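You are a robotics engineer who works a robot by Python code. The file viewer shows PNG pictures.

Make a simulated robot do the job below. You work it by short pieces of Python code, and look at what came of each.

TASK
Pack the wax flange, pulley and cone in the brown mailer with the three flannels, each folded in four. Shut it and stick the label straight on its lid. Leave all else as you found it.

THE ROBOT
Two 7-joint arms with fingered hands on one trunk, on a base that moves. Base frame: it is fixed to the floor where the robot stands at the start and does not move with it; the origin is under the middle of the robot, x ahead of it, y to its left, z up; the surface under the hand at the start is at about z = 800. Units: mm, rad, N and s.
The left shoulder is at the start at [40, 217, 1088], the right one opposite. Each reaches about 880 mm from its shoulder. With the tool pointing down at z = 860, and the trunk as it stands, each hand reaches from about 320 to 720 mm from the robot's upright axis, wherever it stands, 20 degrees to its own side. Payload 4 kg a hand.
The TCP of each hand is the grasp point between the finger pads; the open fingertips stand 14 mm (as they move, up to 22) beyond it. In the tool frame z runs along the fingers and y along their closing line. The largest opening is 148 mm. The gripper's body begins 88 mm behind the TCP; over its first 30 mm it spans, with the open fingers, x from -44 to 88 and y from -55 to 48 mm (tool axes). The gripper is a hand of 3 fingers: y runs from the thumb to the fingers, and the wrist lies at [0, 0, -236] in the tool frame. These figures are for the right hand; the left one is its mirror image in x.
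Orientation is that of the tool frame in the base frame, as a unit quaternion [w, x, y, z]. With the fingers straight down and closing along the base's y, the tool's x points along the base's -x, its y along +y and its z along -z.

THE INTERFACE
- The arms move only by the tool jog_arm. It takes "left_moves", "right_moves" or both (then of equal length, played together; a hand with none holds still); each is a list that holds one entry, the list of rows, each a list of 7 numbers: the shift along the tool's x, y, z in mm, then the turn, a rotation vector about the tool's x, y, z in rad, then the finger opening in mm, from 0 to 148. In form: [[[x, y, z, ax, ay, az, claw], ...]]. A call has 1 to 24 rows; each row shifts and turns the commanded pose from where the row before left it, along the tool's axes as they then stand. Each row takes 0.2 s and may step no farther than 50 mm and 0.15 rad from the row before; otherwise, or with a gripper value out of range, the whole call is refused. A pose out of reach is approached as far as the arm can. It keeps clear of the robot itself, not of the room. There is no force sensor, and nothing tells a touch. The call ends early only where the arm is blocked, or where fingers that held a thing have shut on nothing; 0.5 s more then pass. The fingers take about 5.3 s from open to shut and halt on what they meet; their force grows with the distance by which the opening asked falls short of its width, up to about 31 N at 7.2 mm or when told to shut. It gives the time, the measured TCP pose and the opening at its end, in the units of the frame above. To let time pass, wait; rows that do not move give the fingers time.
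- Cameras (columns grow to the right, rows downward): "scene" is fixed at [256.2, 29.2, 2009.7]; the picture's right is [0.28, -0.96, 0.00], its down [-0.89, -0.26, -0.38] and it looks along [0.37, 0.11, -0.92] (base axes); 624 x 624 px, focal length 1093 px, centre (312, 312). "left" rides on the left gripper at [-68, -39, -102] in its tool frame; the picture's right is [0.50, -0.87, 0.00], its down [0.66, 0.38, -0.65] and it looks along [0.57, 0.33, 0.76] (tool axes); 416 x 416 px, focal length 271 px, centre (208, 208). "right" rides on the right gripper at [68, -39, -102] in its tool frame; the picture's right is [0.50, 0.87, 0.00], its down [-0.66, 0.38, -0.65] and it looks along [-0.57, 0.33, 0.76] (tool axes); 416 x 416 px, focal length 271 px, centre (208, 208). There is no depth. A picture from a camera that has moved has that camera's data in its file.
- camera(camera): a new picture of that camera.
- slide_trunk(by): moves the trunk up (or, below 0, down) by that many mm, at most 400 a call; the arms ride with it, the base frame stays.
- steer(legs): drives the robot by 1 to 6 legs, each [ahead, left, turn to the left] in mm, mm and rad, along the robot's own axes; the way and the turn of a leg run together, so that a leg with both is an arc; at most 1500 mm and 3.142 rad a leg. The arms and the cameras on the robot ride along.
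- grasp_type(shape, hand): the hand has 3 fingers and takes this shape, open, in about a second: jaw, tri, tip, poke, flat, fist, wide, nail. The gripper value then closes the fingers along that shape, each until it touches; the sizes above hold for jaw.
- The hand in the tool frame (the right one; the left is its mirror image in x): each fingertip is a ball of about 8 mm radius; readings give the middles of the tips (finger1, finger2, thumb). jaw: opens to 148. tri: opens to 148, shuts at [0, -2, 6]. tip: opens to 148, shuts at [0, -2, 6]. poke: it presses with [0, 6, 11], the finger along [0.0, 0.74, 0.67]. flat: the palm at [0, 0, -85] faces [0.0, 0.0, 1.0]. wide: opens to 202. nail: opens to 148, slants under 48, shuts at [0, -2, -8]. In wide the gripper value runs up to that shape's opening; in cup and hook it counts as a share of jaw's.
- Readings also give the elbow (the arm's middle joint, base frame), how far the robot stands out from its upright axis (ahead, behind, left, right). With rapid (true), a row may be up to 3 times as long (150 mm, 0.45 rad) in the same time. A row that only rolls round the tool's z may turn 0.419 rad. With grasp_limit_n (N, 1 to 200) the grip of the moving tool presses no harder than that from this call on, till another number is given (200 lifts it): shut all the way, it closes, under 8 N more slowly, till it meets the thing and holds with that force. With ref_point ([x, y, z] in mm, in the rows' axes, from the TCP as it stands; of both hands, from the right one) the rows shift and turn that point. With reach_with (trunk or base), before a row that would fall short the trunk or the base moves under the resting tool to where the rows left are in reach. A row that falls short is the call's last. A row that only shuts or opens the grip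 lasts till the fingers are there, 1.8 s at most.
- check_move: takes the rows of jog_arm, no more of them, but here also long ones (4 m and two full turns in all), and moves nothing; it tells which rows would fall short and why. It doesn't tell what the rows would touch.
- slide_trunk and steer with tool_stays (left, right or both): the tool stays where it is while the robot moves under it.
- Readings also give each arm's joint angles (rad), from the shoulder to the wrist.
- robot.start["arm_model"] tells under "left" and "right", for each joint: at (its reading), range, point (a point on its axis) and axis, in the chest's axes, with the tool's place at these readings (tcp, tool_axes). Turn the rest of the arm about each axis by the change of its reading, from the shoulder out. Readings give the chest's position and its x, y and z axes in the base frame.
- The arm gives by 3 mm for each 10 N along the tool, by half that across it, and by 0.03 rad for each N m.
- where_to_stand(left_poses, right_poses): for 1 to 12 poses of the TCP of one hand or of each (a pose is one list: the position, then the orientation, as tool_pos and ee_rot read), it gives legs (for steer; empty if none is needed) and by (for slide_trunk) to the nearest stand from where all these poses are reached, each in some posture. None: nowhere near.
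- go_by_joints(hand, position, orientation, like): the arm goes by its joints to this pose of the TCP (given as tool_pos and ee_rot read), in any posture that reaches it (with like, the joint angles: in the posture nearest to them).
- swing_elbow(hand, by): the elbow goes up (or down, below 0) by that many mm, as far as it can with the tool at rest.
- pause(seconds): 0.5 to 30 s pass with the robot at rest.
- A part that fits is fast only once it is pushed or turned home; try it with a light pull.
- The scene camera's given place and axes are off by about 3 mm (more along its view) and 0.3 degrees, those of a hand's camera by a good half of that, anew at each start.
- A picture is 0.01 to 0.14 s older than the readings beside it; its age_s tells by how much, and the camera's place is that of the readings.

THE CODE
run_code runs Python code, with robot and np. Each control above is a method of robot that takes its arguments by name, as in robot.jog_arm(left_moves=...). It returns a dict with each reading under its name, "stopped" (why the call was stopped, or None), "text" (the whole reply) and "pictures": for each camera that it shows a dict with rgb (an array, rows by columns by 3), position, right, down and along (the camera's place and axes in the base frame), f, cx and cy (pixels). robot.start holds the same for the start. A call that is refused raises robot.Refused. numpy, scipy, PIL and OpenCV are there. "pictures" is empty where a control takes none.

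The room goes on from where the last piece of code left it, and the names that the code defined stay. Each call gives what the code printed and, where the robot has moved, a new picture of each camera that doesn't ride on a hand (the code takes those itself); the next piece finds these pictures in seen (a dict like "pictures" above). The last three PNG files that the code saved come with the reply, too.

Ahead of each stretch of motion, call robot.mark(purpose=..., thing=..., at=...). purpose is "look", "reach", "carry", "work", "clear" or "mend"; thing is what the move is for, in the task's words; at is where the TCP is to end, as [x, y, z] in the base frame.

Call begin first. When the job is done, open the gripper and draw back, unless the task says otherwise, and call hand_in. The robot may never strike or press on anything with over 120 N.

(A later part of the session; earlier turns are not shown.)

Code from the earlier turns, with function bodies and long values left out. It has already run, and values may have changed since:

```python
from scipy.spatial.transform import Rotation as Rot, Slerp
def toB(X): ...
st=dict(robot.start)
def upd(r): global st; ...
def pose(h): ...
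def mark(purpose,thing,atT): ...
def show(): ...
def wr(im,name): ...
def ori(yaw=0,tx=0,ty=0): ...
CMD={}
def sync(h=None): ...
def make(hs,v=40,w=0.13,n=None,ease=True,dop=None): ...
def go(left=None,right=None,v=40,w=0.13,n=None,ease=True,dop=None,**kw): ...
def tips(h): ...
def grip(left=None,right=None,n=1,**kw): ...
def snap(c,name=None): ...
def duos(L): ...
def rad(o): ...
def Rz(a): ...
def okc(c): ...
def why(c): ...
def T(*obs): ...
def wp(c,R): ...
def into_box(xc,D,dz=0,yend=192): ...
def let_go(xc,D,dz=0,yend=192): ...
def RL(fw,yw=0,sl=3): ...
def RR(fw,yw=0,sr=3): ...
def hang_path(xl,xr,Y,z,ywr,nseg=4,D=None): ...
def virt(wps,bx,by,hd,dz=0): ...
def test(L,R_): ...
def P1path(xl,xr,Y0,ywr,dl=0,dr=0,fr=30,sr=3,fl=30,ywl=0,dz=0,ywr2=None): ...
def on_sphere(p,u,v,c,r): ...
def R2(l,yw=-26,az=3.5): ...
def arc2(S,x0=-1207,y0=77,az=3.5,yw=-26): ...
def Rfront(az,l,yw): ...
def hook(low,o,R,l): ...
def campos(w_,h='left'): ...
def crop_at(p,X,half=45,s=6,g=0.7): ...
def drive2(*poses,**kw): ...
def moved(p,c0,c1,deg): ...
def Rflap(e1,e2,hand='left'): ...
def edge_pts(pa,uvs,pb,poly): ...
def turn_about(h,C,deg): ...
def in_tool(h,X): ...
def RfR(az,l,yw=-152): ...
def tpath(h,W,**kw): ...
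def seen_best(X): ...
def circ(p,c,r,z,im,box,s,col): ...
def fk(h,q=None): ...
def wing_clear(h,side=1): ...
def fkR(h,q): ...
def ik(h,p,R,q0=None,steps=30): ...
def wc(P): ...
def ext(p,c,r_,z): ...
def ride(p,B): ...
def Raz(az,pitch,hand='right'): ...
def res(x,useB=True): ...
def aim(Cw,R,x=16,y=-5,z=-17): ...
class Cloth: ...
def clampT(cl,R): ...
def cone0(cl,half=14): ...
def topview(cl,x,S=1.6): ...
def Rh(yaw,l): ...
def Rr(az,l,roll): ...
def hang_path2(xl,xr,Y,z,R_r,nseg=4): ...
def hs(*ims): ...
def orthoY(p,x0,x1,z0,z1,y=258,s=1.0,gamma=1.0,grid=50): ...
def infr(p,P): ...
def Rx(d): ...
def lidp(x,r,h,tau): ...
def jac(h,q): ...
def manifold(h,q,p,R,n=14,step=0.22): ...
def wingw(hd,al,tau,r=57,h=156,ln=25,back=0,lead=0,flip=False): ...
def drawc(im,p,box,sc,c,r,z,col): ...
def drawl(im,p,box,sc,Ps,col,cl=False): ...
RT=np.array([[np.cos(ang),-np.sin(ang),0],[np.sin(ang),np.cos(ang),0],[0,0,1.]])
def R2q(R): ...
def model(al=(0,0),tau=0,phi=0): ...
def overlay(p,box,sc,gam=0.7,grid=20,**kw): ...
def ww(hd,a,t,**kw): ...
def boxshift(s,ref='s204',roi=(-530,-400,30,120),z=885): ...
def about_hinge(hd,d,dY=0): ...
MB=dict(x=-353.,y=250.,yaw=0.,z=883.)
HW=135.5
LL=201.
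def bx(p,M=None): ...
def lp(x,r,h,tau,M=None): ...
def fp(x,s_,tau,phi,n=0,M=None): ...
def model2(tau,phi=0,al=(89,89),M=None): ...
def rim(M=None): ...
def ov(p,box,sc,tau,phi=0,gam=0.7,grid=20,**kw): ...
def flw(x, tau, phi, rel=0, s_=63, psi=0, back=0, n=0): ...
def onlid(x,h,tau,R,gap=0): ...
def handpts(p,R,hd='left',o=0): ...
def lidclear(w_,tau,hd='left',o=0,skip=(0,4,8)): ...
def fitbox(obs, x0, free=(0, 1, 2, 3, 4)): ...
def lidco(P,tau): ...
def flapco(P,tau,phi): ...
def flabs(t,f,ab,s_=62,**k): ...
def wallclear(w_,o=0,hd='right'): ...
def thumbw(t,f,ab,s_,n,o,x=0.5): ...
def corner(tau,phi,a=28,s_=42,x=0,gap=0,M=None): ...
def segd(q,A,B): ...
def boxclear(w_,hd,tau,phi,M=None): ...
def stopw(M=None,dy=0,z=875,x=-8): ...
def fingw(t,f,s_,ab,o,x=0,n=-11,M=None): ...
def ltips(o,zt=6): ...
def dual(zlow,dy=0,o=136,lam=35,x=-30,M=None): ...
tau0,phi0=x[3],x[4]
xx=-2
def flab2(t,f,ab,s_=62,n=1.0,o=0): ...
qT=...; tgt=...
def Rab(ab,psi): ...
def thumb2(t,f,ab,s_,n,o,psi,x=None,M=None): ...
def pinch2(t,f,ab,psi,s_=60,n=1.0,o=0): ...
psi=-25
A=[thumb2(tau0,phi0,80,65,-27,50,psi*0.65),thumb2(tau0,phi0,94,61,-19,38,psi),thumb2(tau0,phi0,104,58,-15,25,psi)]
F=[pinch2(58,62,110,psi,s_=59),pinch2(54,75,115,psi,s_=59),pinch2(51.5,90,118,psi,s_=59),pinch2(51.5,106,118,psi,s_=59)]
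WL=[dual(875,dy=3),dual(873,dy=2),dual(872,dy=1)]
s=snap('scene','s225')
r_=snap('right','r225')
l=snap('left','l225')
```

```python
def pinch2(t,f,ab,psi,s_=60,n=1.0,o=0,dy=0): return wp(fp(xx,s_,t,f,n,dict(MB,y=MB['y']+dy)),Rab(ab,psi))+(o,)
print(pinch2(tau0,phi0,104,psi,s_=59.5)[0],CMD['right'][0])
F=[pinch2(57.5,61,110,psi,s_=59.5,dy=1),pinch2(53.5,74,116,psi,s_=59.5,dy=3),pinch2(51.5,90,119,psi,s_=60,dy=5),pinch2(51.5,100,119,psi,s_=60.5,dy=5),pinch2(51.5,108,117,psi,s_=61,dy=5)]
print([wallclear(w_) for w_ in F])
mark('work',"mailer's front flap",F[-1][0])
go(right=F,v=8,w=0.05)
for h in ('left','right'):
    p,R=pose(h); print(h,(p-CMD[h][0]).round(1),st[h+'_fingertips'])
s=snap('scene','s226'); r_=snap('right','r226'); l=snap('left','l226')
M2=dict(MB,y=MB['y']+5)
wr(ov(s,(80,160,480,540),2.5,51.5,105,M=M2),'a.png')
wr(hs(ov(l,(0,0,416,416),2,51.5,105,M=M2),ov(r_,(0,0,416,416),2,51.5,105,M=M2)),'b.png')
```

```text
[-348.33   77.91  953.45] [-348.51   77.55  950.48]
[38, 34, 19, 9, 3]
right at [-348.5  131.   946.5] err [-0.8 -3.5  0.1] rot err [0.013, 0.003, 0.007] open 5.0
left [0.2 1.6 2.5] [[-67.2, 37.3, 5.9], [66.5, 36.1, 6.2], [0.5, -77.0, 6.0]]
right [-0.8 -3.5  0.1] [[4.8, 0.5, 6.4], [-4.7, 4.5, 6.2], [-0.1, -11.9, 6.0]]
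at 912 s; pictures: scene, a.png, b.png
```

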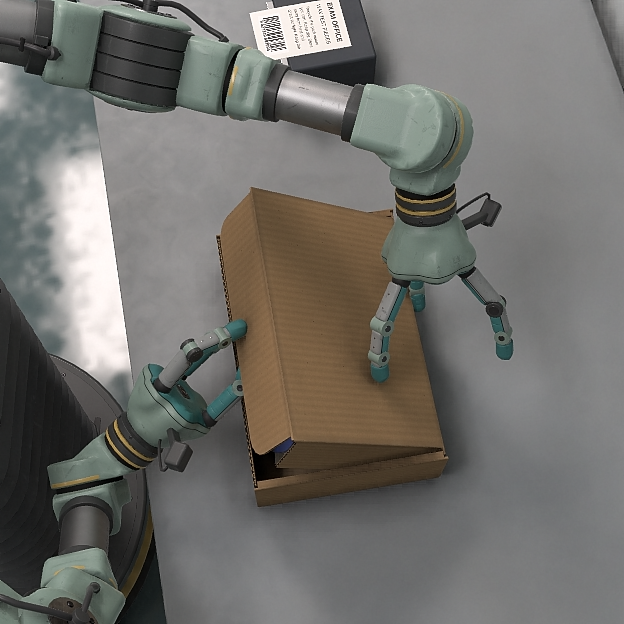

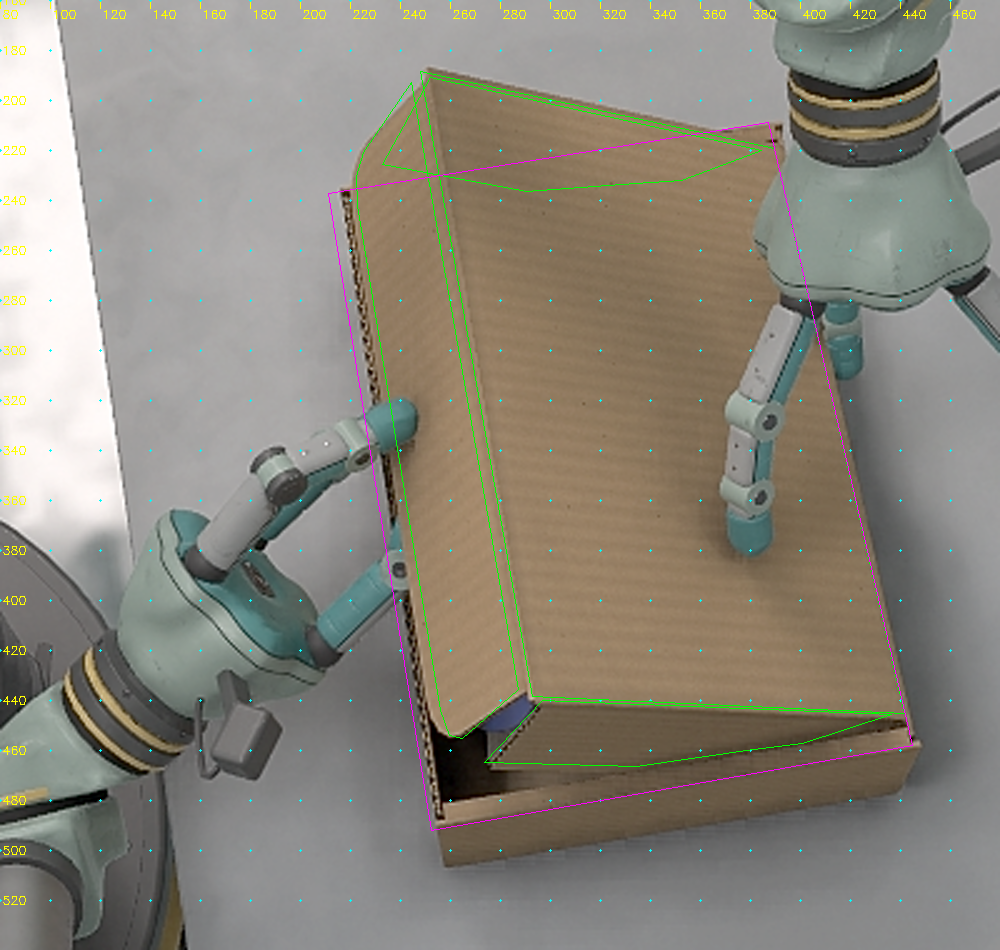

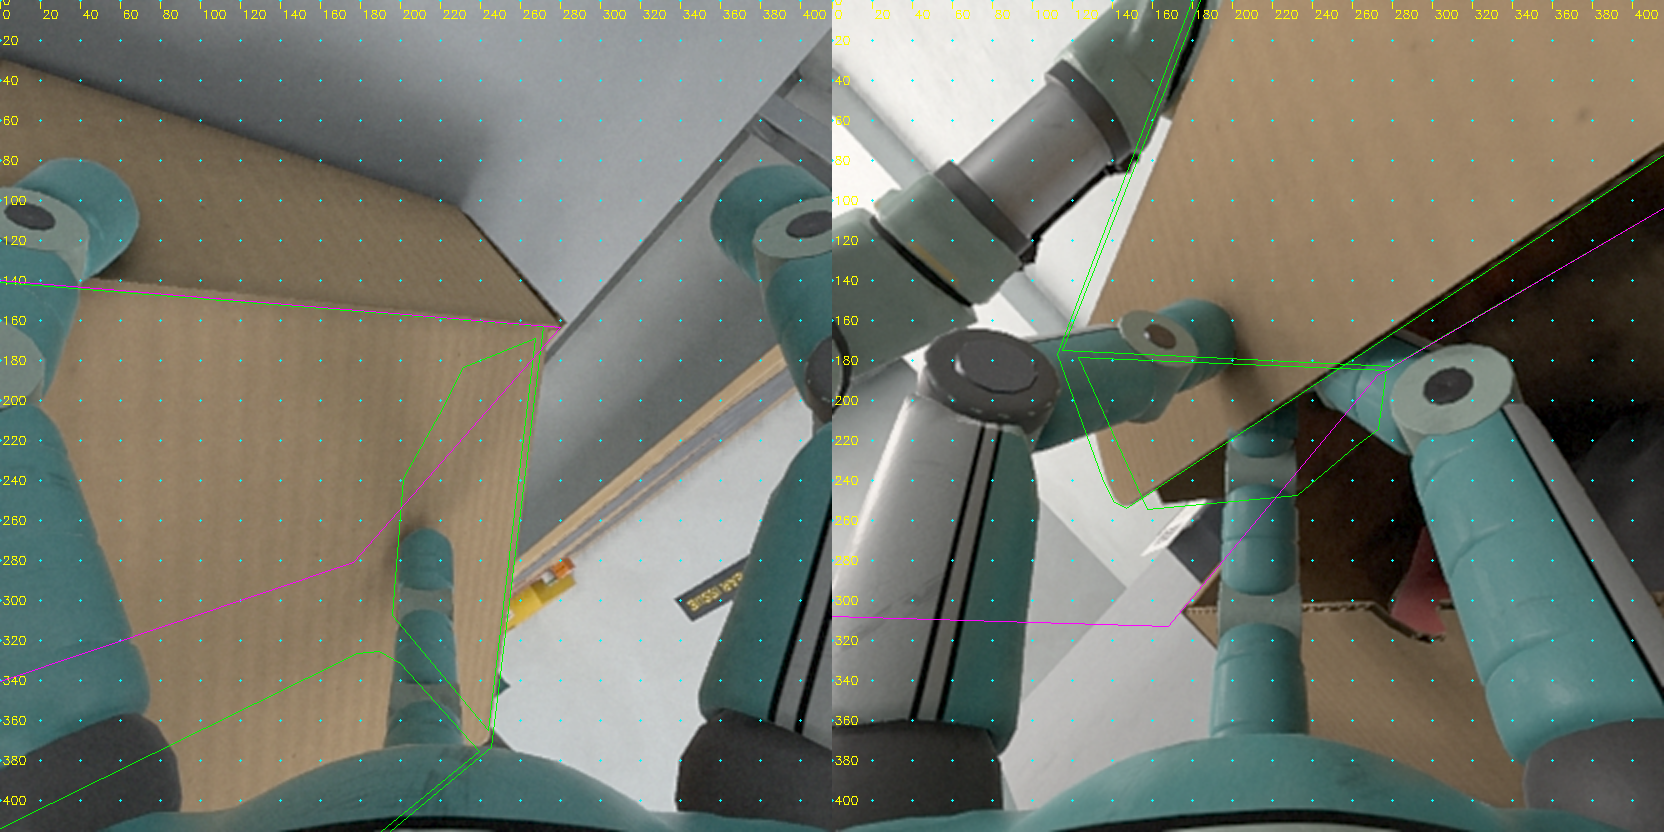

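```python
obs=[(s,448,457,'rim',2),(s,393,209.5,'rim',3),(s,253.5,490.5,'rim',1),(s,216.5,235.5,'rim',0),(s,251,187.5,'lid',(-HW,LL)),(s,293.5,440,'lid',(HW,LL)),(s,223,250,'edge',-3),(s,252,435,'edge',-3),(r_,410,74,'edge',-3),(r_,170,238,'edge',-3),(l,282,162,'rim',2)]
x,res_=fitbox(obs,[-346,319,-1,52,103]); print(x,res_)
MB.update(x=x[0],y=x[1],yaw=x[2]); tau0,phi0=x[3],x[4]
print([lidco(t,tau0).round(1) for t in tips('left')]); print([flapco(t,tau0,phi0).round(1) for t in tips('right')])
p,R=CMD['right']; c=flapco(p+R@np.array([0,-11.9,6]),tau0,phi0); print(c); xx=c[0]
S=[(phi0+2.5,111,c[1]-1.5,-5,24,-23),(phi0+5,97,55,-6,40,-18),(phi0+7,74,51,-6.5,38,-12),(phi0+9,62,47,-6.5,12,-8)]
W=[thumb2(tau0,f,ab,s_,n,o,ps) for f,ab,s_,n,o,ps in S]
P=make({'right':W},v=7,w=0.06,dop=5,ease=False)['right']
for i,b in enumerate(P):
    f=phi0+9*(i+1)/len(P); print(round(b[2]),[flapco(b[0]+b[1]@t,tau0,f)[1:].round().tolist() for t in ltips(b[2])],wallclear(b,b[2]))
print(test(None,W))
```

```text
[-345.06  319.88   -1.29   51.88  100.34] [-0.9  1.5 -1.1 -0.5  0.8  0.2 -0.8  0.3  1.3  0.2  1.  -1.9 -0.  -0.7 -0.7  1.1  0.4  0. ]
[array([-31.9,   2.3, -13.4]), array([ 63.7, -11.2,  79.1]), array([ 61.6, -91.4, -24.4])]
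[array([ 2.3, 61.8,  5.9]), array([-6.2, 67.5,  6.7]), array([-1.8, 56.8, -5.8])]
[-0.99 55.08 -2.4 ]
5 [[62.0, 14.0], [68.0, 10.0], [56.0, -0.0]] 9
10 [[64.0, 16.0], [70.0, 11.0], [55.0, -1.0]] 9
14 [[65.0, 18.0], [73.0, 12.0], [55.0, -2.0]] 9
19 [[67.0, 20.0], [76.0, 12.0], [54.0, -3.0]] 9
24 [[69.0, 22.0], [79.0, 13.0], [54.0, -4.0]] 9
28 [[73.0, 23.0], [82.0, 13.0], [54.0, -4.0]] 9
31 [[77.0, 24.0], [86.0, 13.0], [55.0, -4.0]] 5
35 [[82.0, 24.0], [90.0, 13.0], [56.0, -4.0]] 1
38 [[86.0, 24.0], [94.0, 11.0], [56.0, -4.0]] 0
40 [[88.0, 22.0], [95.0, 10.0], [55.0, -4.0]] 1
40 [[89.0, 19.0], [95.0, 7.0], [55.0, -4.0]] 4
39 [[90.0, 16.0], [95.0, 4.0], [55.0, -5.0]] 8
39 [[91.0, 13.0], [95.0, 2.0], [54.0, -5.0]] 12
39 [[91.0, 10.0], [94.0, -1.0], [54.0, -6.0]] 16
38 [[91.0, 6.0], [94.0, -4.0], [53.0, -6.0]] 18
38 [[91.0, 4.0], [92.0, -6.0], [52.0, -6.0]] 20
36 [[90.0, 1.0], [90.0, -8.0], [52.0, -6.0]] 23
31 [[87.0, -1.0], [87.0, -9.0], [52.0, -6.0]] 27
26 [[83.0, -3.0], [83.0, -10.0], [52.0, -6.0]] 31
22 [[78.0, -5.0], [78.0, -10.0], [51.0, -6.0]] 36
17 [[73.0, -7.0], [73.0, -11.0], [49.0, -6.0]] 42
12 [[68.0, -8.0], [67.0, -11.0], [47.0, -6.0]] 47
(True, [])
at 912 s; pictures: scene
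```

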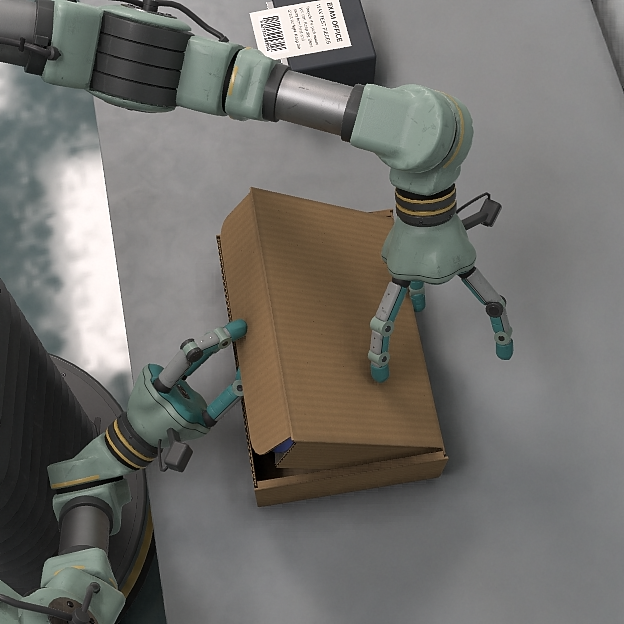

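```python
S=[(phi0+2.5,108,c[1]-1,-4.5,22,-21),(phi0+5,92,54,-6,34,-14),(phi0+8,58,51,-7,32,-5),(phi0+10,58,46,-7,10,-3)]
W=[thumb2(tau0,f,ab,s_,n,o,ps) for f,ab,s_,n,o,ps in S]
P=make({'right':W},v=7,w=0.06,dop=5,ease=False)['right']
for i,b in enumerate(P):
    f=phi0+10*(i+1)/len(P); print(round(b[2]),[flapco(b[0]+b[1]@t,tau0,f)[1:].round().tolist() for t in ltips(b[2])],wallclear(b,b[2]))
mark('work',"mailer's front flap",W[-1][0])
go(right=W,v=7,w=0.06,dop=5,ease=False)
for h in ('left','right'):
    p,R=pose(h); print(h,(p-CMD[h][0]).round(1),st[h+'_fingertips'])
s=snap('scene','s227'); r_=snap('right','r227'); l=snap('left','l227')
wr(ov(s,(80,160,480,540),2.5,tau0,108),'a.png')
wr(hs(ov(l,(0,0,416,416),2,tau0,108),ov(r_,(0,0,416,416),2,tau0,108)),'b.png')
```

```text
5 [[63.0, 14.0], [69.0, 10.0], [57.0, -0.0]] 10
10 [[65.0, 16.0], [71.0, 11.0], [56.0, -1.0]] 10
14 [[67.0, 18.0], [74.0, 11.0], [55.0, -2.0]] 11
19 [[69.0, 19.0], [77.0, 12.0], [55.0, -3.0]] 12
23 [[71.0, 20.0], [79.0, 12.0], [54.0, -3.0]] 10
25 [[74.0, 20.0], [81.0, 12.0], [54.0, -3.0]] 8
28 [[77.0, 20.0], [84.0, 11.0], [55.0, -3.0]] 7
30 [[81.0, 19.0], [86.0, 10.0], [55.0, -4.0]] 6
32 [[83.0, 17.0], [88.0, 8.0], [55.0, -4.0]] 7
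34 [[86.0, 16.0], [90.0, 7.0], [54.0, -4.0]] 9
34 [[87.0, 13.0], [90.0, 5.0], [54.0, -4.0]] 13
34 [[88.0, 11.0], [91.0, 3.0], [54.0, -5.0]] 17
33 [[88.0, 8.0], [91.0, 0.0], [54.0, -5.0]] 20
33 [[89.0, 5.0], [91.0, -2.0], [54.0, -5.0]] 21
33 [[89.0, 2.0], [91.0, -5.0], [54.0, -6.0]] 23
33 [[89.0, -1.0], [90.0, -7.0], [54.0, -6.0]] 25
33 [[89.0, -4.0], [90.0, -9.0], [53.0, -7.0]] 28
32 [[89.0, -7.0], [89.0, -12.0], [53.0, -7.0]] 31
32 [[88.0, -9.0], [88.0, -14.0], [52.0, -7.0]] 34
32 [[87.0, -12.0], [86.0, -15.0], [52.0, -7.0]] 36
29 [[85.0, -13.0], [84.0, -16.0], [52.0, -7.0]] 39
24 [[81.0, -13.0], [80.0, -16.0], [51.0, -8.0]] 42
20 [[76.0, -13.0], [75.0, -15.0], [50.0, -8.0]] 45
15 [[70.0, -12.0], [70.0, -14.0], [48.0, -7.0]] 49
10 [[65.0, -11.0], [65.0, -12.0], [46.0, -7.0]] 53
right at [-350.5  128.1  956.2] err [-0.4 -1.2 -0.9] rot err [-0.006, -0.006, 0.005] open 14.8
left [-0.   1.   1.4] [[-66.7, 38.8, 6.0], [66.1, 37.0, 6.3], [0.5, -77.0, 6.0]]
right [-0.4 -1.2 -0.9] [[6.3, 3.7, 2.6], [-7.0, 4.6, 1.6], [0.7, -5.4, 1.7]]
at 919 s; pictures: scene, a.png, b.png
```

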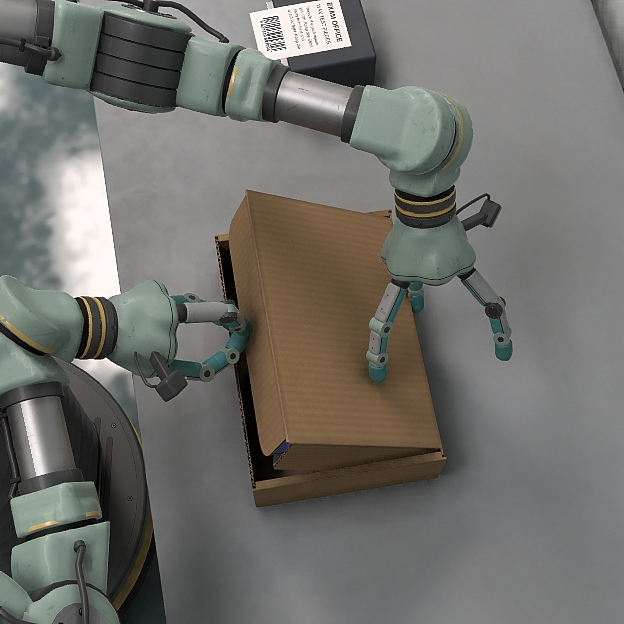

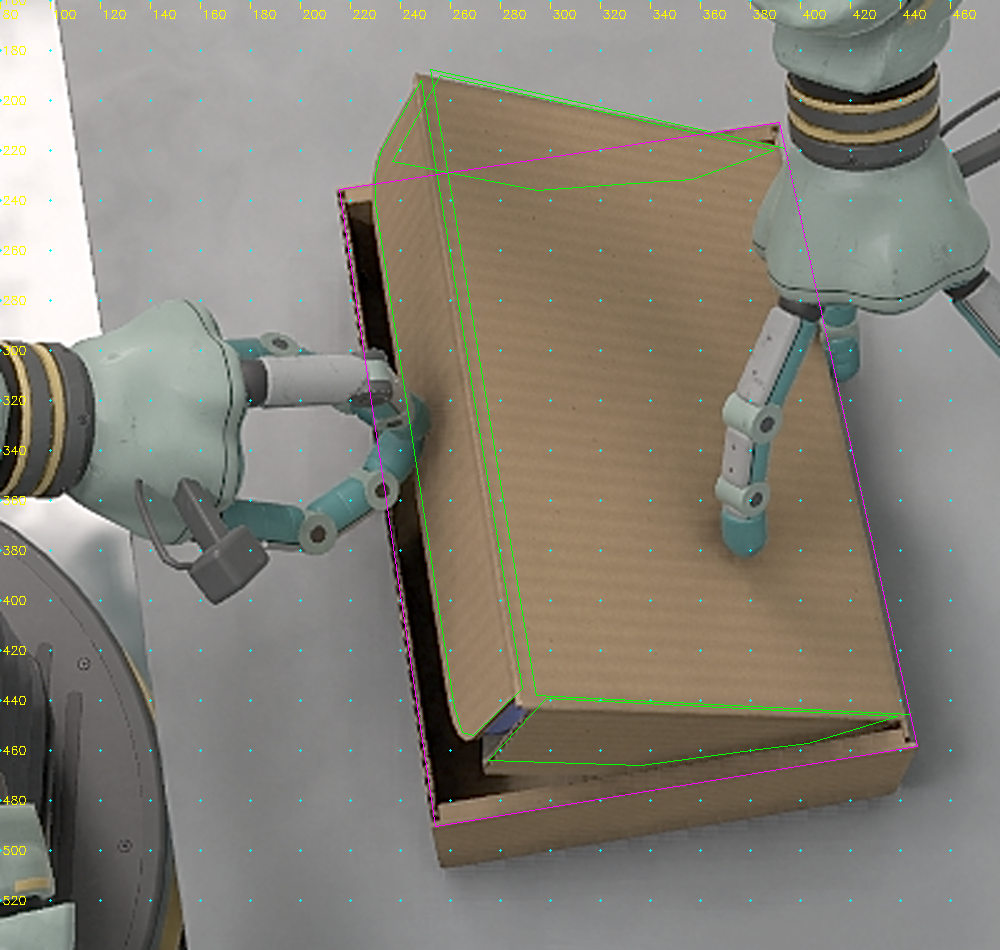

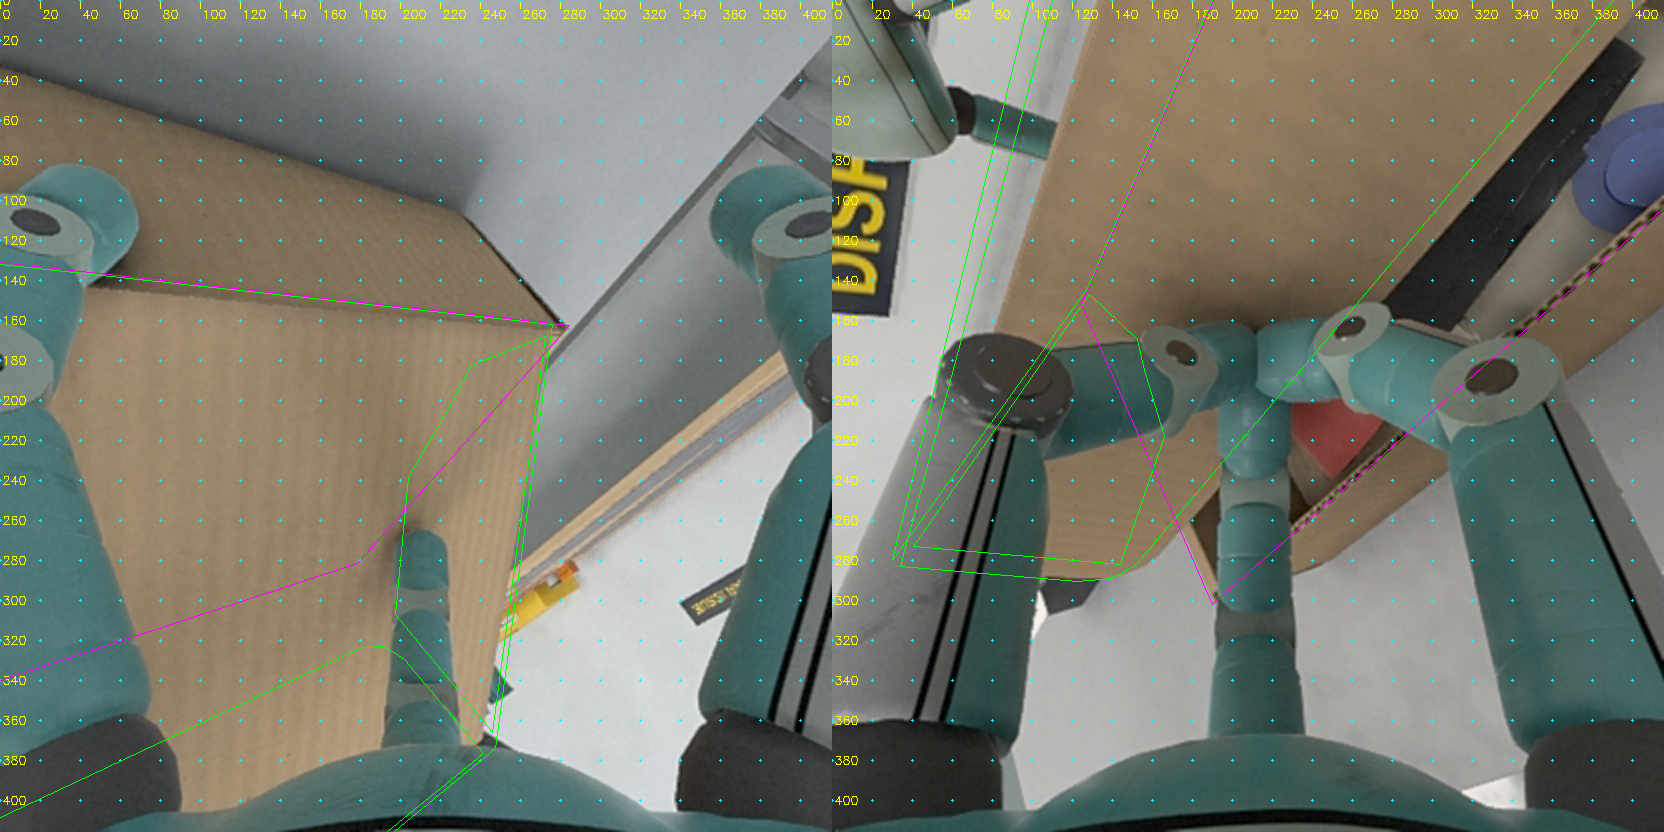

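```python
obs=[(s,446.5,457,'rim',2),(s,392,209.5,'rim',3),(s,252.5,490.5,'rim',1),(s,215,235.5,'rim',0),(s,247.5,189.5,'lid',(-HW,LL)),(s,289.5,442,'lid',(HW,LL)),(s,230,250,'edge',-3),(s,258,435,'edge',-3),(r_,395,10,'edge',-3),(r_,175,265,'edge',-3),(l,282,163,'rim',2)]
x,res_=fitbox(obs,[-346,319,-1,53,108]); print(x,res_)
MB.update(x=x[0],y=x[1],yaw=x[2]); tau0,phi0=x[3],x[4]
print([lidco(t,tau0).round(1) for t in tips('left')]); print([flapco(t,tau0,phi0).round(1) for t in tips('right')])
p,R=CMD['right']; cc=flapco(p,tau0,phi0); print(cc)
dL=-(Rz(-MB['yaw'])@(tips('left')[1]-[MB['x'],MB['y'],883]))[1]; print(dL)
def zl(t): th=np.radians(90-t); return (11+dL*np.sin(th))/np.cos(th)
pl,Rl_=CMD['left']
seqq=[(58,phi0+1,59,0),(62,phi0+2,60.5,-1),(66,phi0+3,62,-3)]
WR=[(fp(cc[0],cc[1]+ds,t,f,cc[2]),Rab(ab,-3)) for t,f,ab,ds in seqq]
WL=[(pl+[0,0,zl(t)-zl(tau0)],Rl_) for t,f,ab,ds in seqq]
print([np.round(w_[0]) for w_ in WR],[np.round(w_[0]) for w_ in WL],[wallclear(w_,3) for w_ in WR])
mark('work',"mailer's lid and flap",WR[-1][0])
go(left=WL,right=WR,v=6,w=0.05)
for h in ('left','right'):
    p,R=pose(h); print(h,(p-CMD[h][0]).round(1),st[h+'_fingertips'])
s=snap('scene','s228'); r_=snap('right','r228'); l=snap('left','l228')
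wr(ov(s,(80,160,480,540),2.5,66,phi0+3),'a.png')
wr(hs(ov(l,(0,0,416,416),2,66,phi0+3),ov(r_,(0,0,416,416),2,66,phi0+3)),'b.png')
```

```text
[-345.58  318.61   -1.23   53.34  108.93] [-0.5  1.2 -1.4 -0.7  0.7  0.2 -0.6  0.3  0.6  0.5  0.5 -2.3  0.3  1.4 -1.1  0.7  1.7  0.7]
[array([-32. ,   3.8, -13.4]), array([ 63.4, -11.6,  77.6]), array([ 62.2, -90.1, -27.9])]
[array([  5.3,  57.8, -11.8]), array([ -7.9,  58.3, -13.7]), array([ -0.3,  48.7, -10.7])]
[ -0.42  52.3  -12.79]
55.36843141468881
[array([-350.,  125.,  941.]), array([-350.,  122.,  928.]), array([-350.,  120.,  916.])] [array([-318.,  326.,  913.]), array([-318.,  326.,  907.]), array([-318.,  326.,  902.])] [38, 25, 14]
left at [-317.8  327.8  904.5] err [-0.   1.5  2.8] rot err [0.001, 0.002, -0.003] open 136.6
right at [-350.7  119.1  916.1] err [-0.5 -1.4  0.2] rot err [-0.002, -0.004, -0.002] open 16.4
left [-0.   1.5  2.8] [[-67.2, 38.3, 6.0], [64.6, 37.7, 6.1], [0.5, -77.0, 6.0]]
right [-0.5 -1.4  0.2] [[6.1, 3.7, 0.8], [-7.1, 3.0, 0.7], [0.5, -7.6, 0.9]]
at 922 s; pictures: scene, a.png, b.png
```

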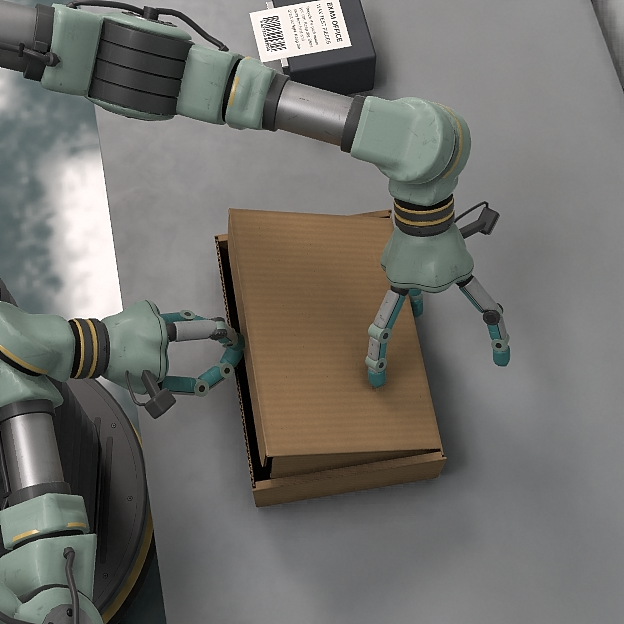

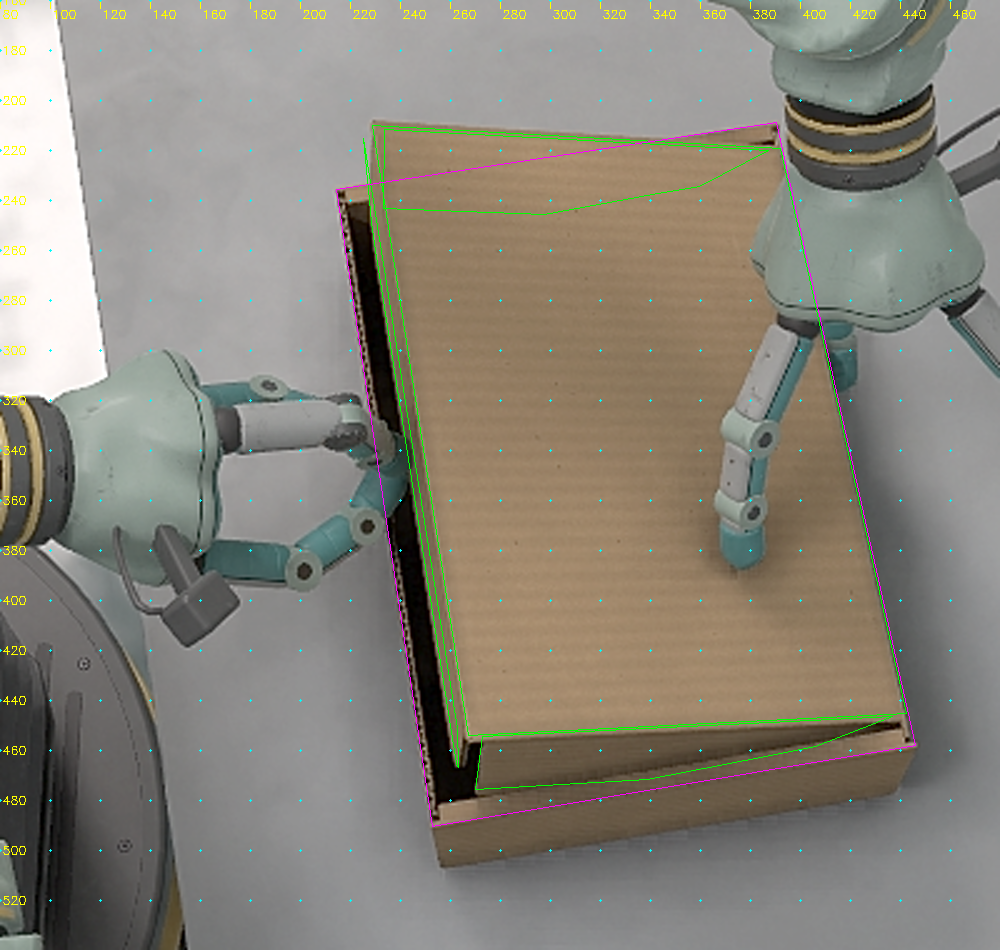

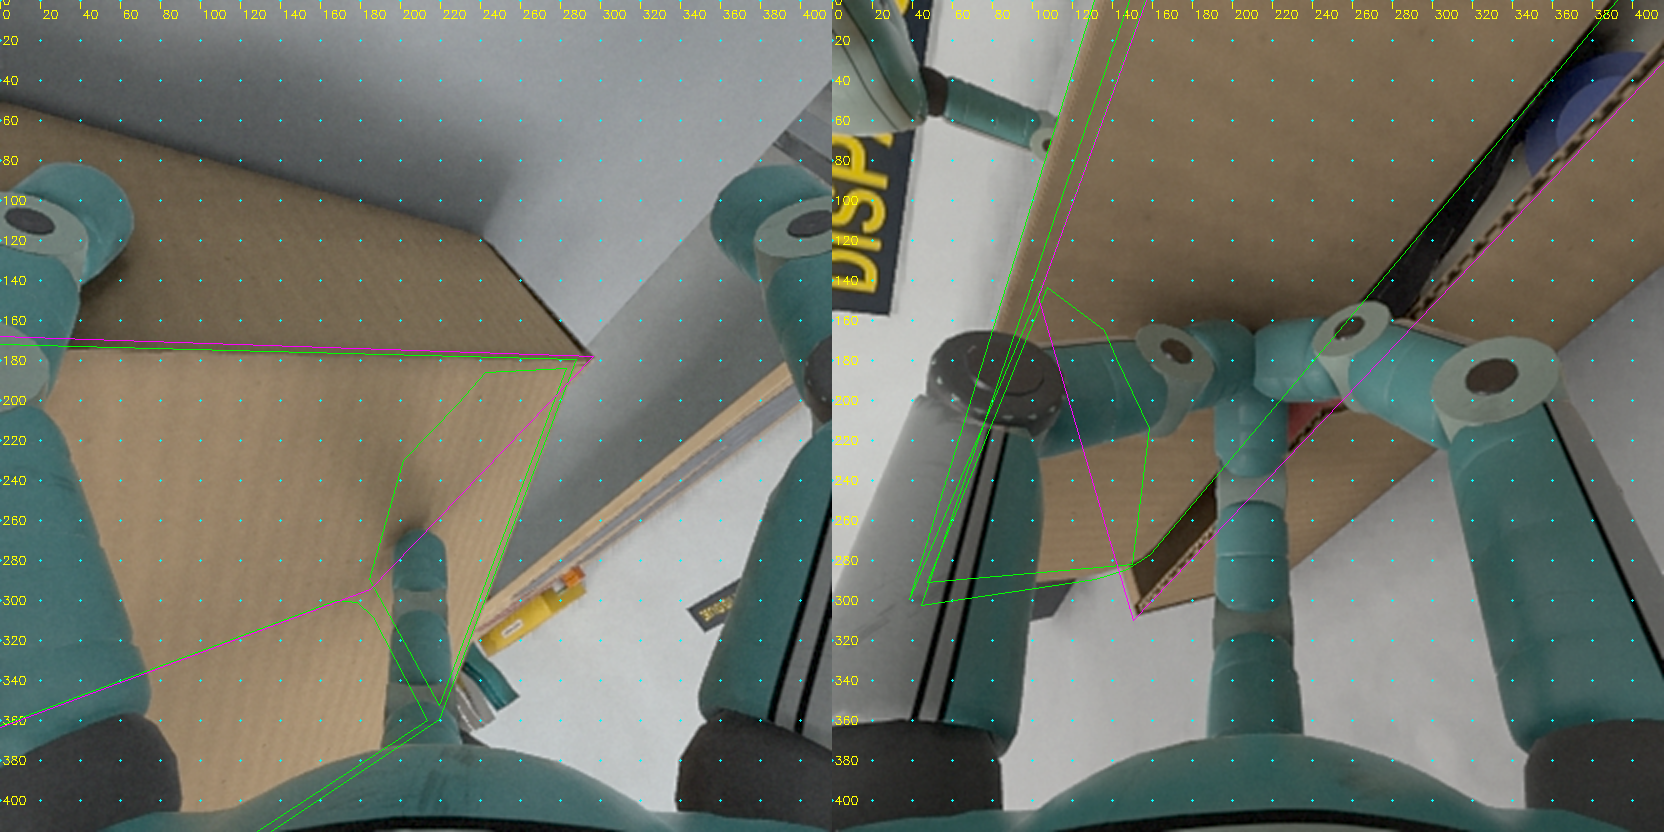

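```python
p,R=CMD['right']
WR=[(p+[0,-1.5,-5],R),(p+[0,-5,-8],R)]
WL=[(pl+[0,0,zl(70)-zl(tau0)-1],Rl_),(pl+[0,0,zl(74)-zl(tau0)-2],Rl_)]
mark('work',"mailer's lid and flap",WR[-1][0])
go(left=WL,right=WR,v=3,w=0.05)
for h in ('left','right'):
    p,R=pose(h); print(h,(p-CMD[h][0]).round(1),st[h+'_fingertips'])
s=snap('scene','s229'); r_=snap('right','r229'); l=snap('left','l229')
wr(ov(s,(80,160,480,540),2.5,73,108),'a.png')
wr(hs(ov(l,(0,0,416,416),2,73,108),ov(r_,(0,0,416,416),2,73,108)),'b.png')
```

```text
left at [-318.6  328.1  896.2] err [-0.8  1.7  5.9] rot err [-0.011, -0.01, -0.003] open 136.2
right at [-350.6  114.3  907.2] err [-0.4 -1.2 -0.7] rot err [-0.003, -0.003, -0.004] open 21.2
left [-0.8  1.7  5.9] [[-65.3, 38.5, 5.3], [69.1, 37.0, 5.0], [0.5, -77.0, 6.0]]
right [-0.4 -1.2 -0.7] [[6.2, 3.6, -0.7], [-7.1, 3.0, 0.4], [0.5, -8.2, -1.2]]
at 925 s; pictures: scene, a.png, b.png
```

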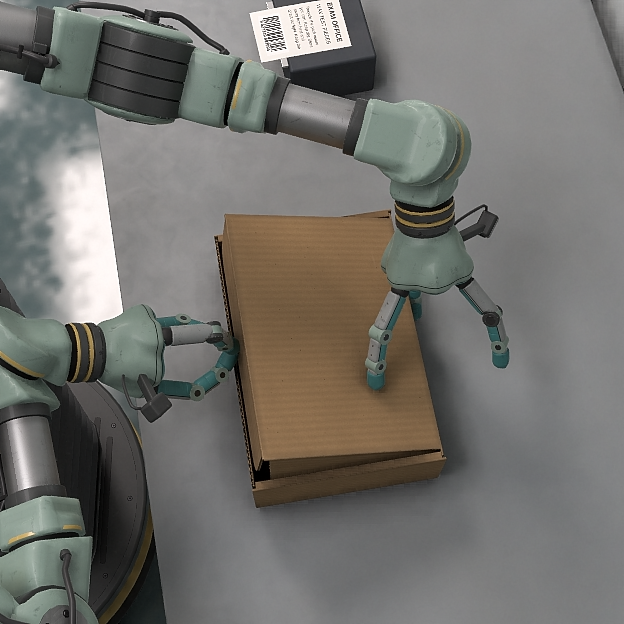

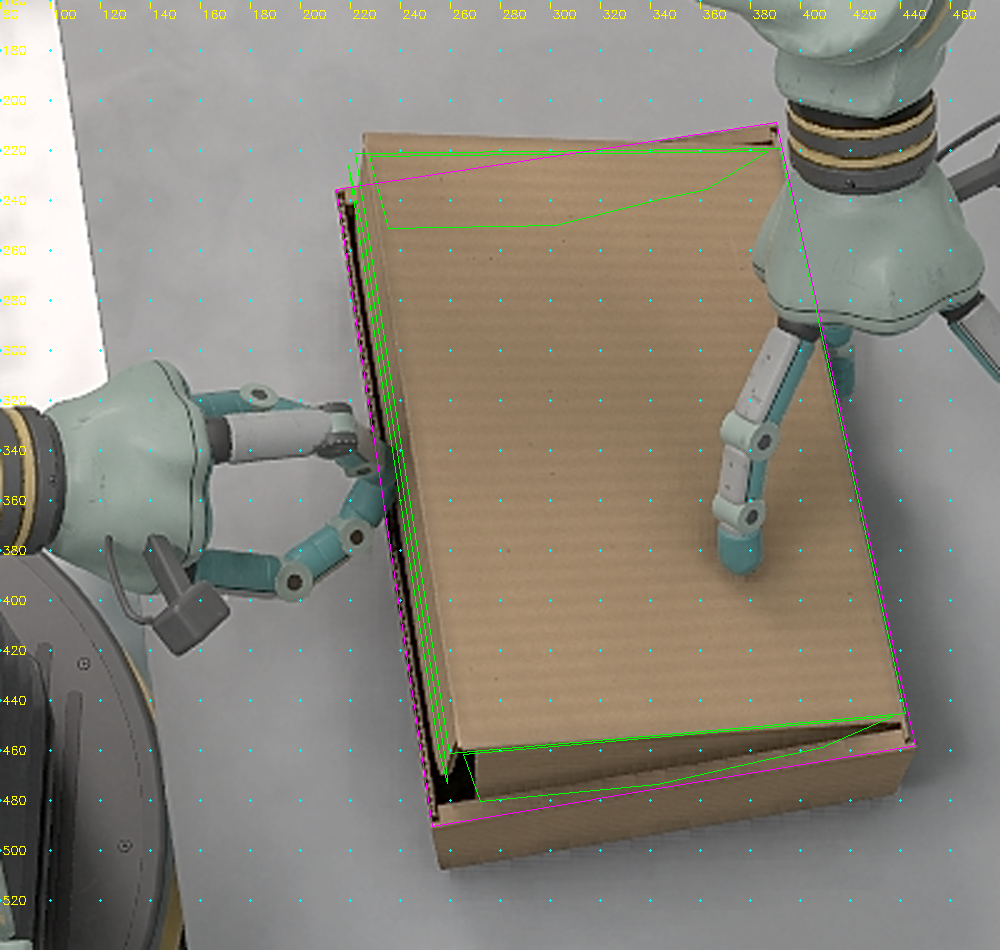

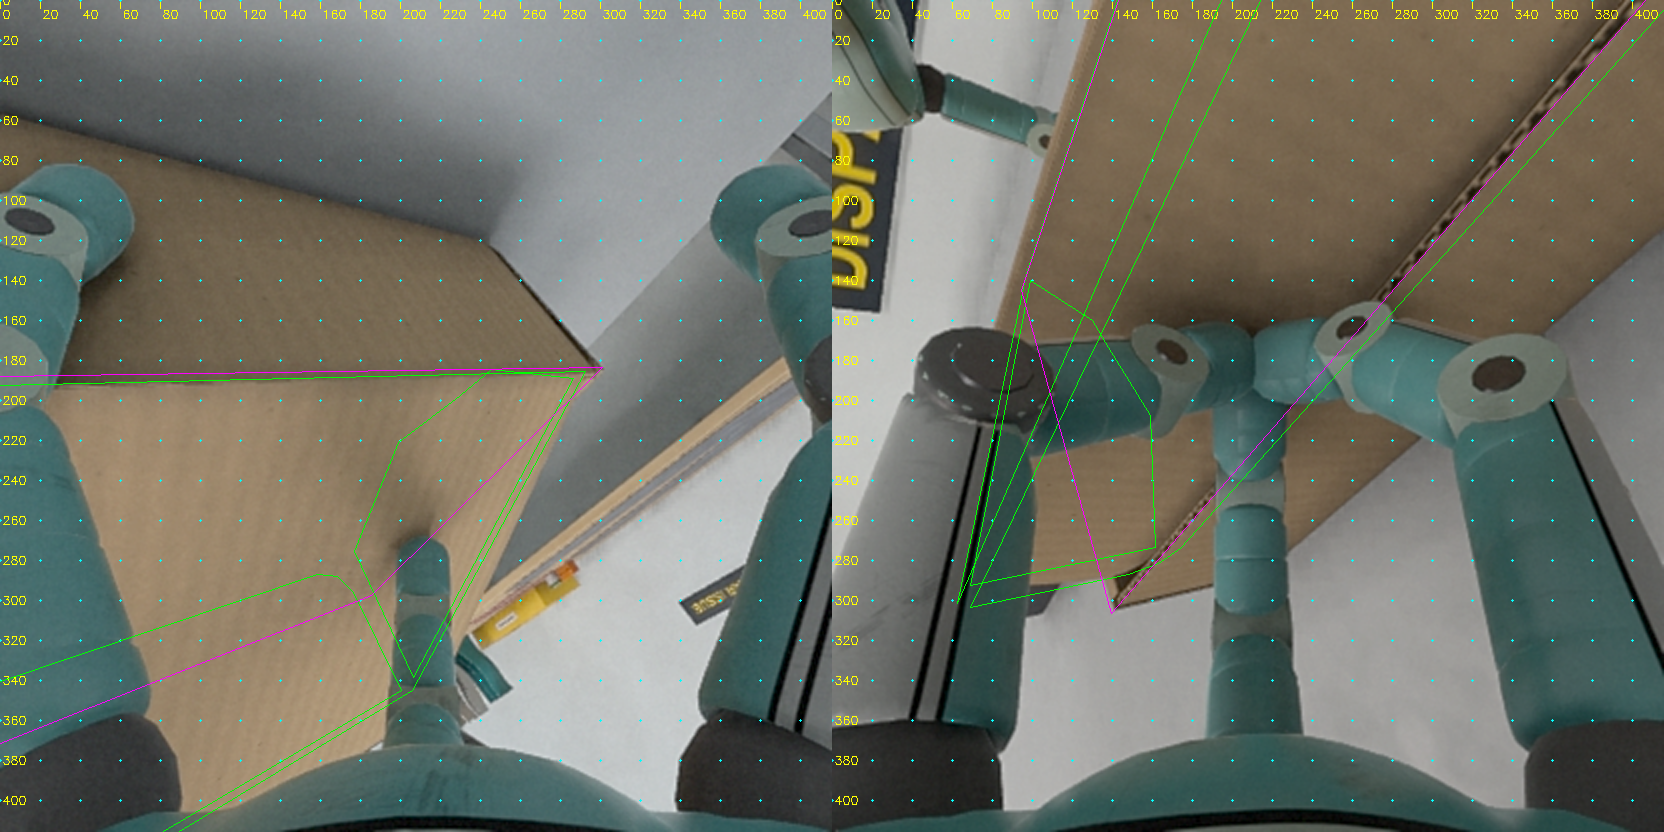

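```python
p,R=CMD['right']
WR=[(p+[0,-14,0],R,5),(p+[0,-24,12],R,0),(np.array([-350,100,975.]),Rab(45,-3),0),(np.array([-350,135,985.]),Rab(30,-3),0)]
mark('reach',"mailer's lid",WR[-1][0])
go(right=WR,v=12,w=0.09)
for h in ('left','right'):
    p,R=pose(h); print(h,(p-CMD[h][0]).round(1),st[h+'_fingertips'])
s=snap('scene','s230'); r_=snap('right','r230'); l=snap('left','l230')
wr(ov(s,(80,160,480,540),2.5,72,104),'a.png')
wr(hs(ov(l,(0,0,416,416),2,72,104),ov(r_,(0,0,416,416),2,72,104)),'b.png')
```

```text
right at [-351.1  134.7  984.4] err [-1.1 -0.3 -0.6] rot err [-0.006, -0.002, 0.0] open 0.0
left [-1.   1.3  2.9] [[-65.3, 38.5, 5.3], [64.0, 38.2, 6.8], [0.5, -77.0, 6.0]]
right [-1.1 -0.3 -0.6] [[5.7, 2.7, 7.3], [-6.1, 3.4, 6.8], [-0.1, -7.6, 5.2]]
at 928 s; pictures: scene, a.png, b.png
```

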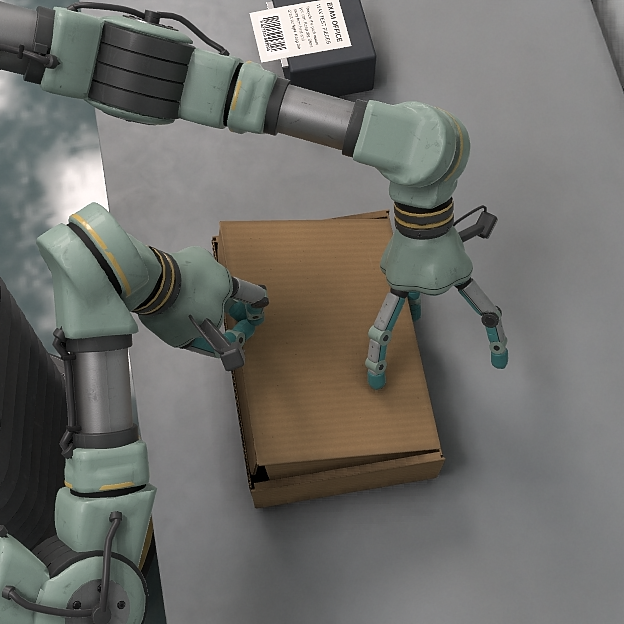

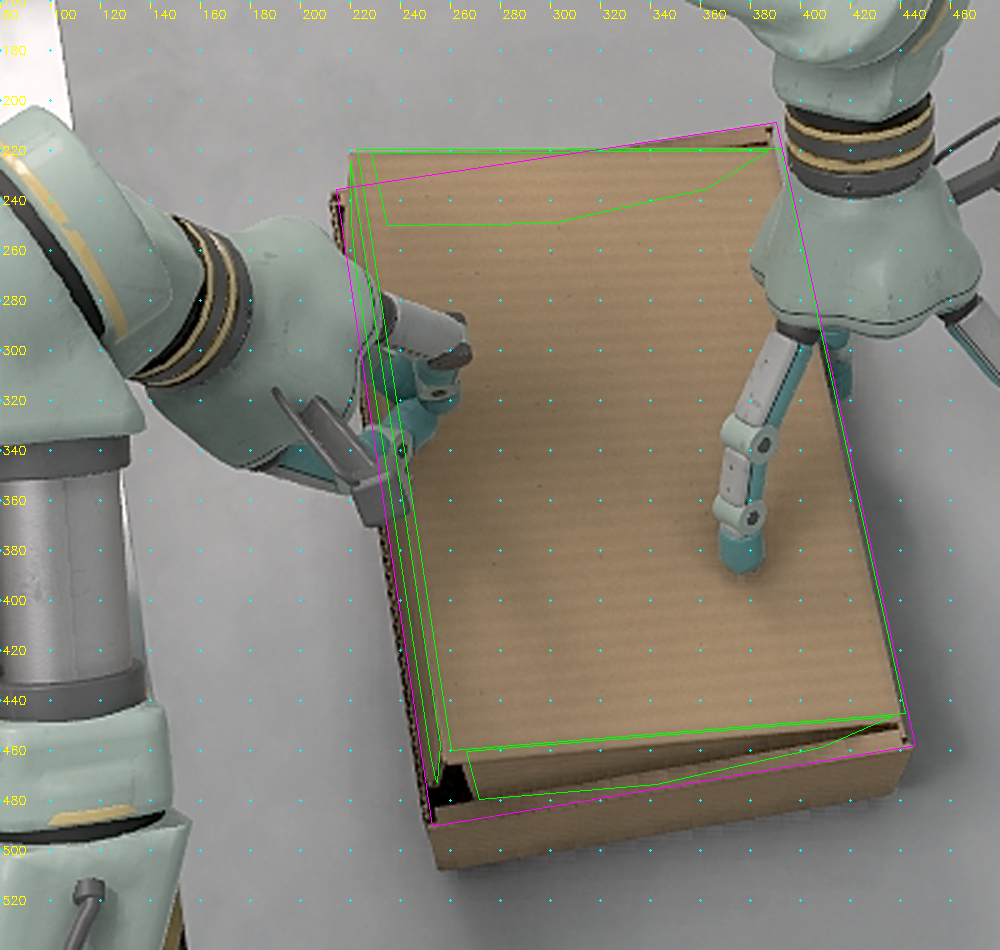

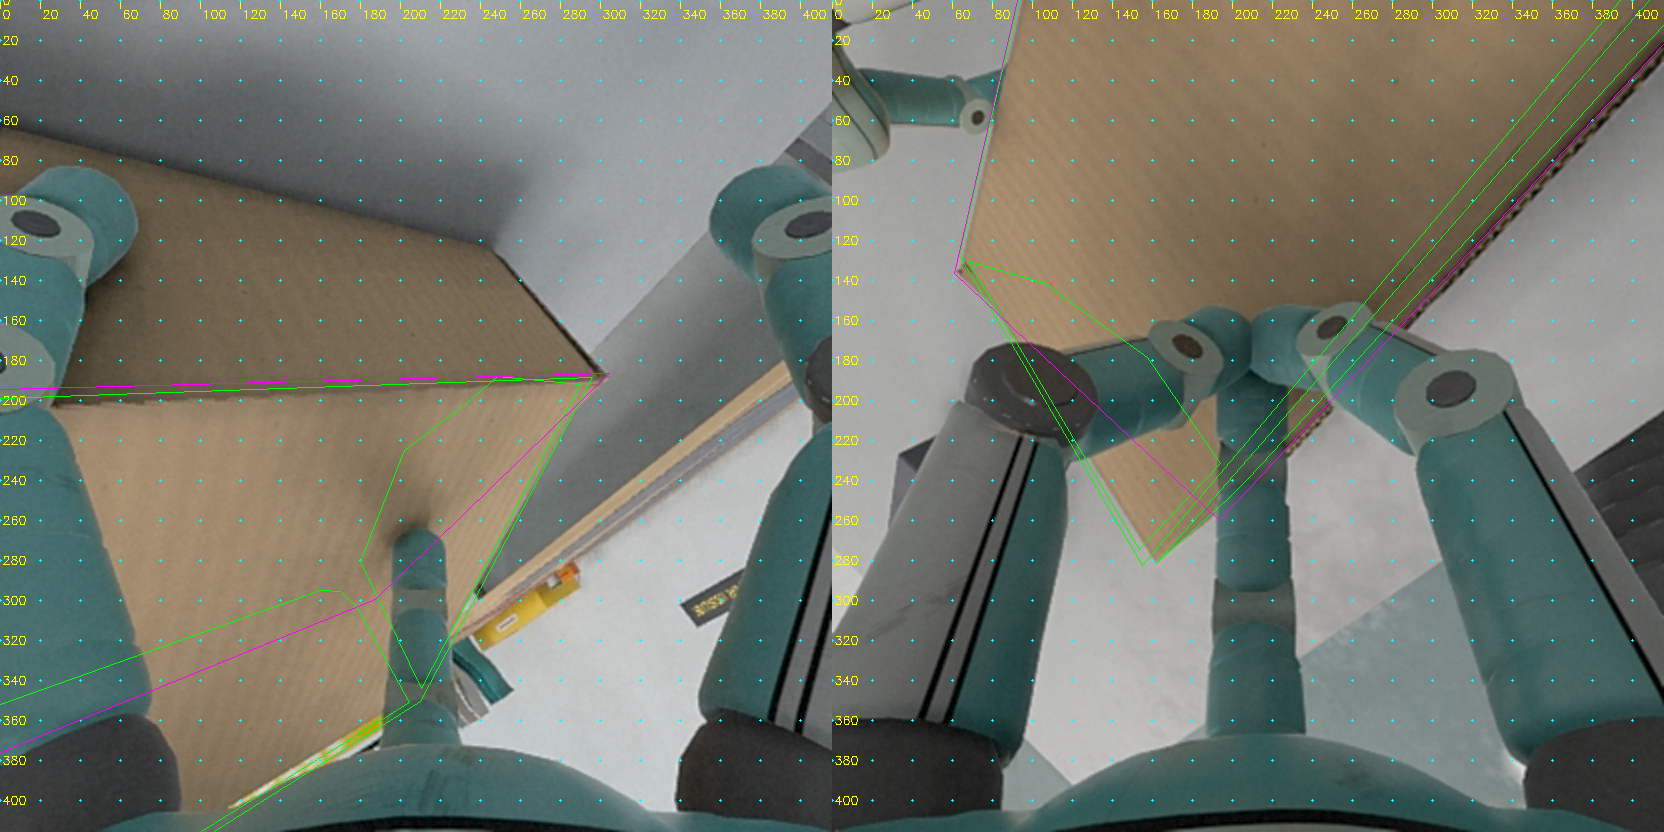

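```python
Rpz=Rab(18,-3)
WR=[wp((-350,146,950),Rab(24,-3)),wp((-350,143,920),Rpz),wp((-350,142,901),Rpz)]
mark('work',"mailer's lid",WR[-1][0])
go(right=WR,v=11,w=0.08)
print(tips('right').round(1))
s=snap('scene','s231'); r_=snap('right','r231'); l=snap('left','l231')
wr(ov(s,(160,180,480,530),2.8,88,92),'a.png')
wr(hs(ov(l,(0,0,416,416),2,88,92),ov(r_,(0,0,416,416),2,88,92)),'b.png')
```

```text
right at [-350.   138.   906.2] err [-0.3 -0.3  0.1] rot err [-0.002, -0.003, 0.004] open 0.0
[[-343.3  137.4  899.7]
 [-356.5  136.8  899. ]
 [-350.2  146.8  903.6]]
at 930 s; pictures: scene, a.png, b.png
```

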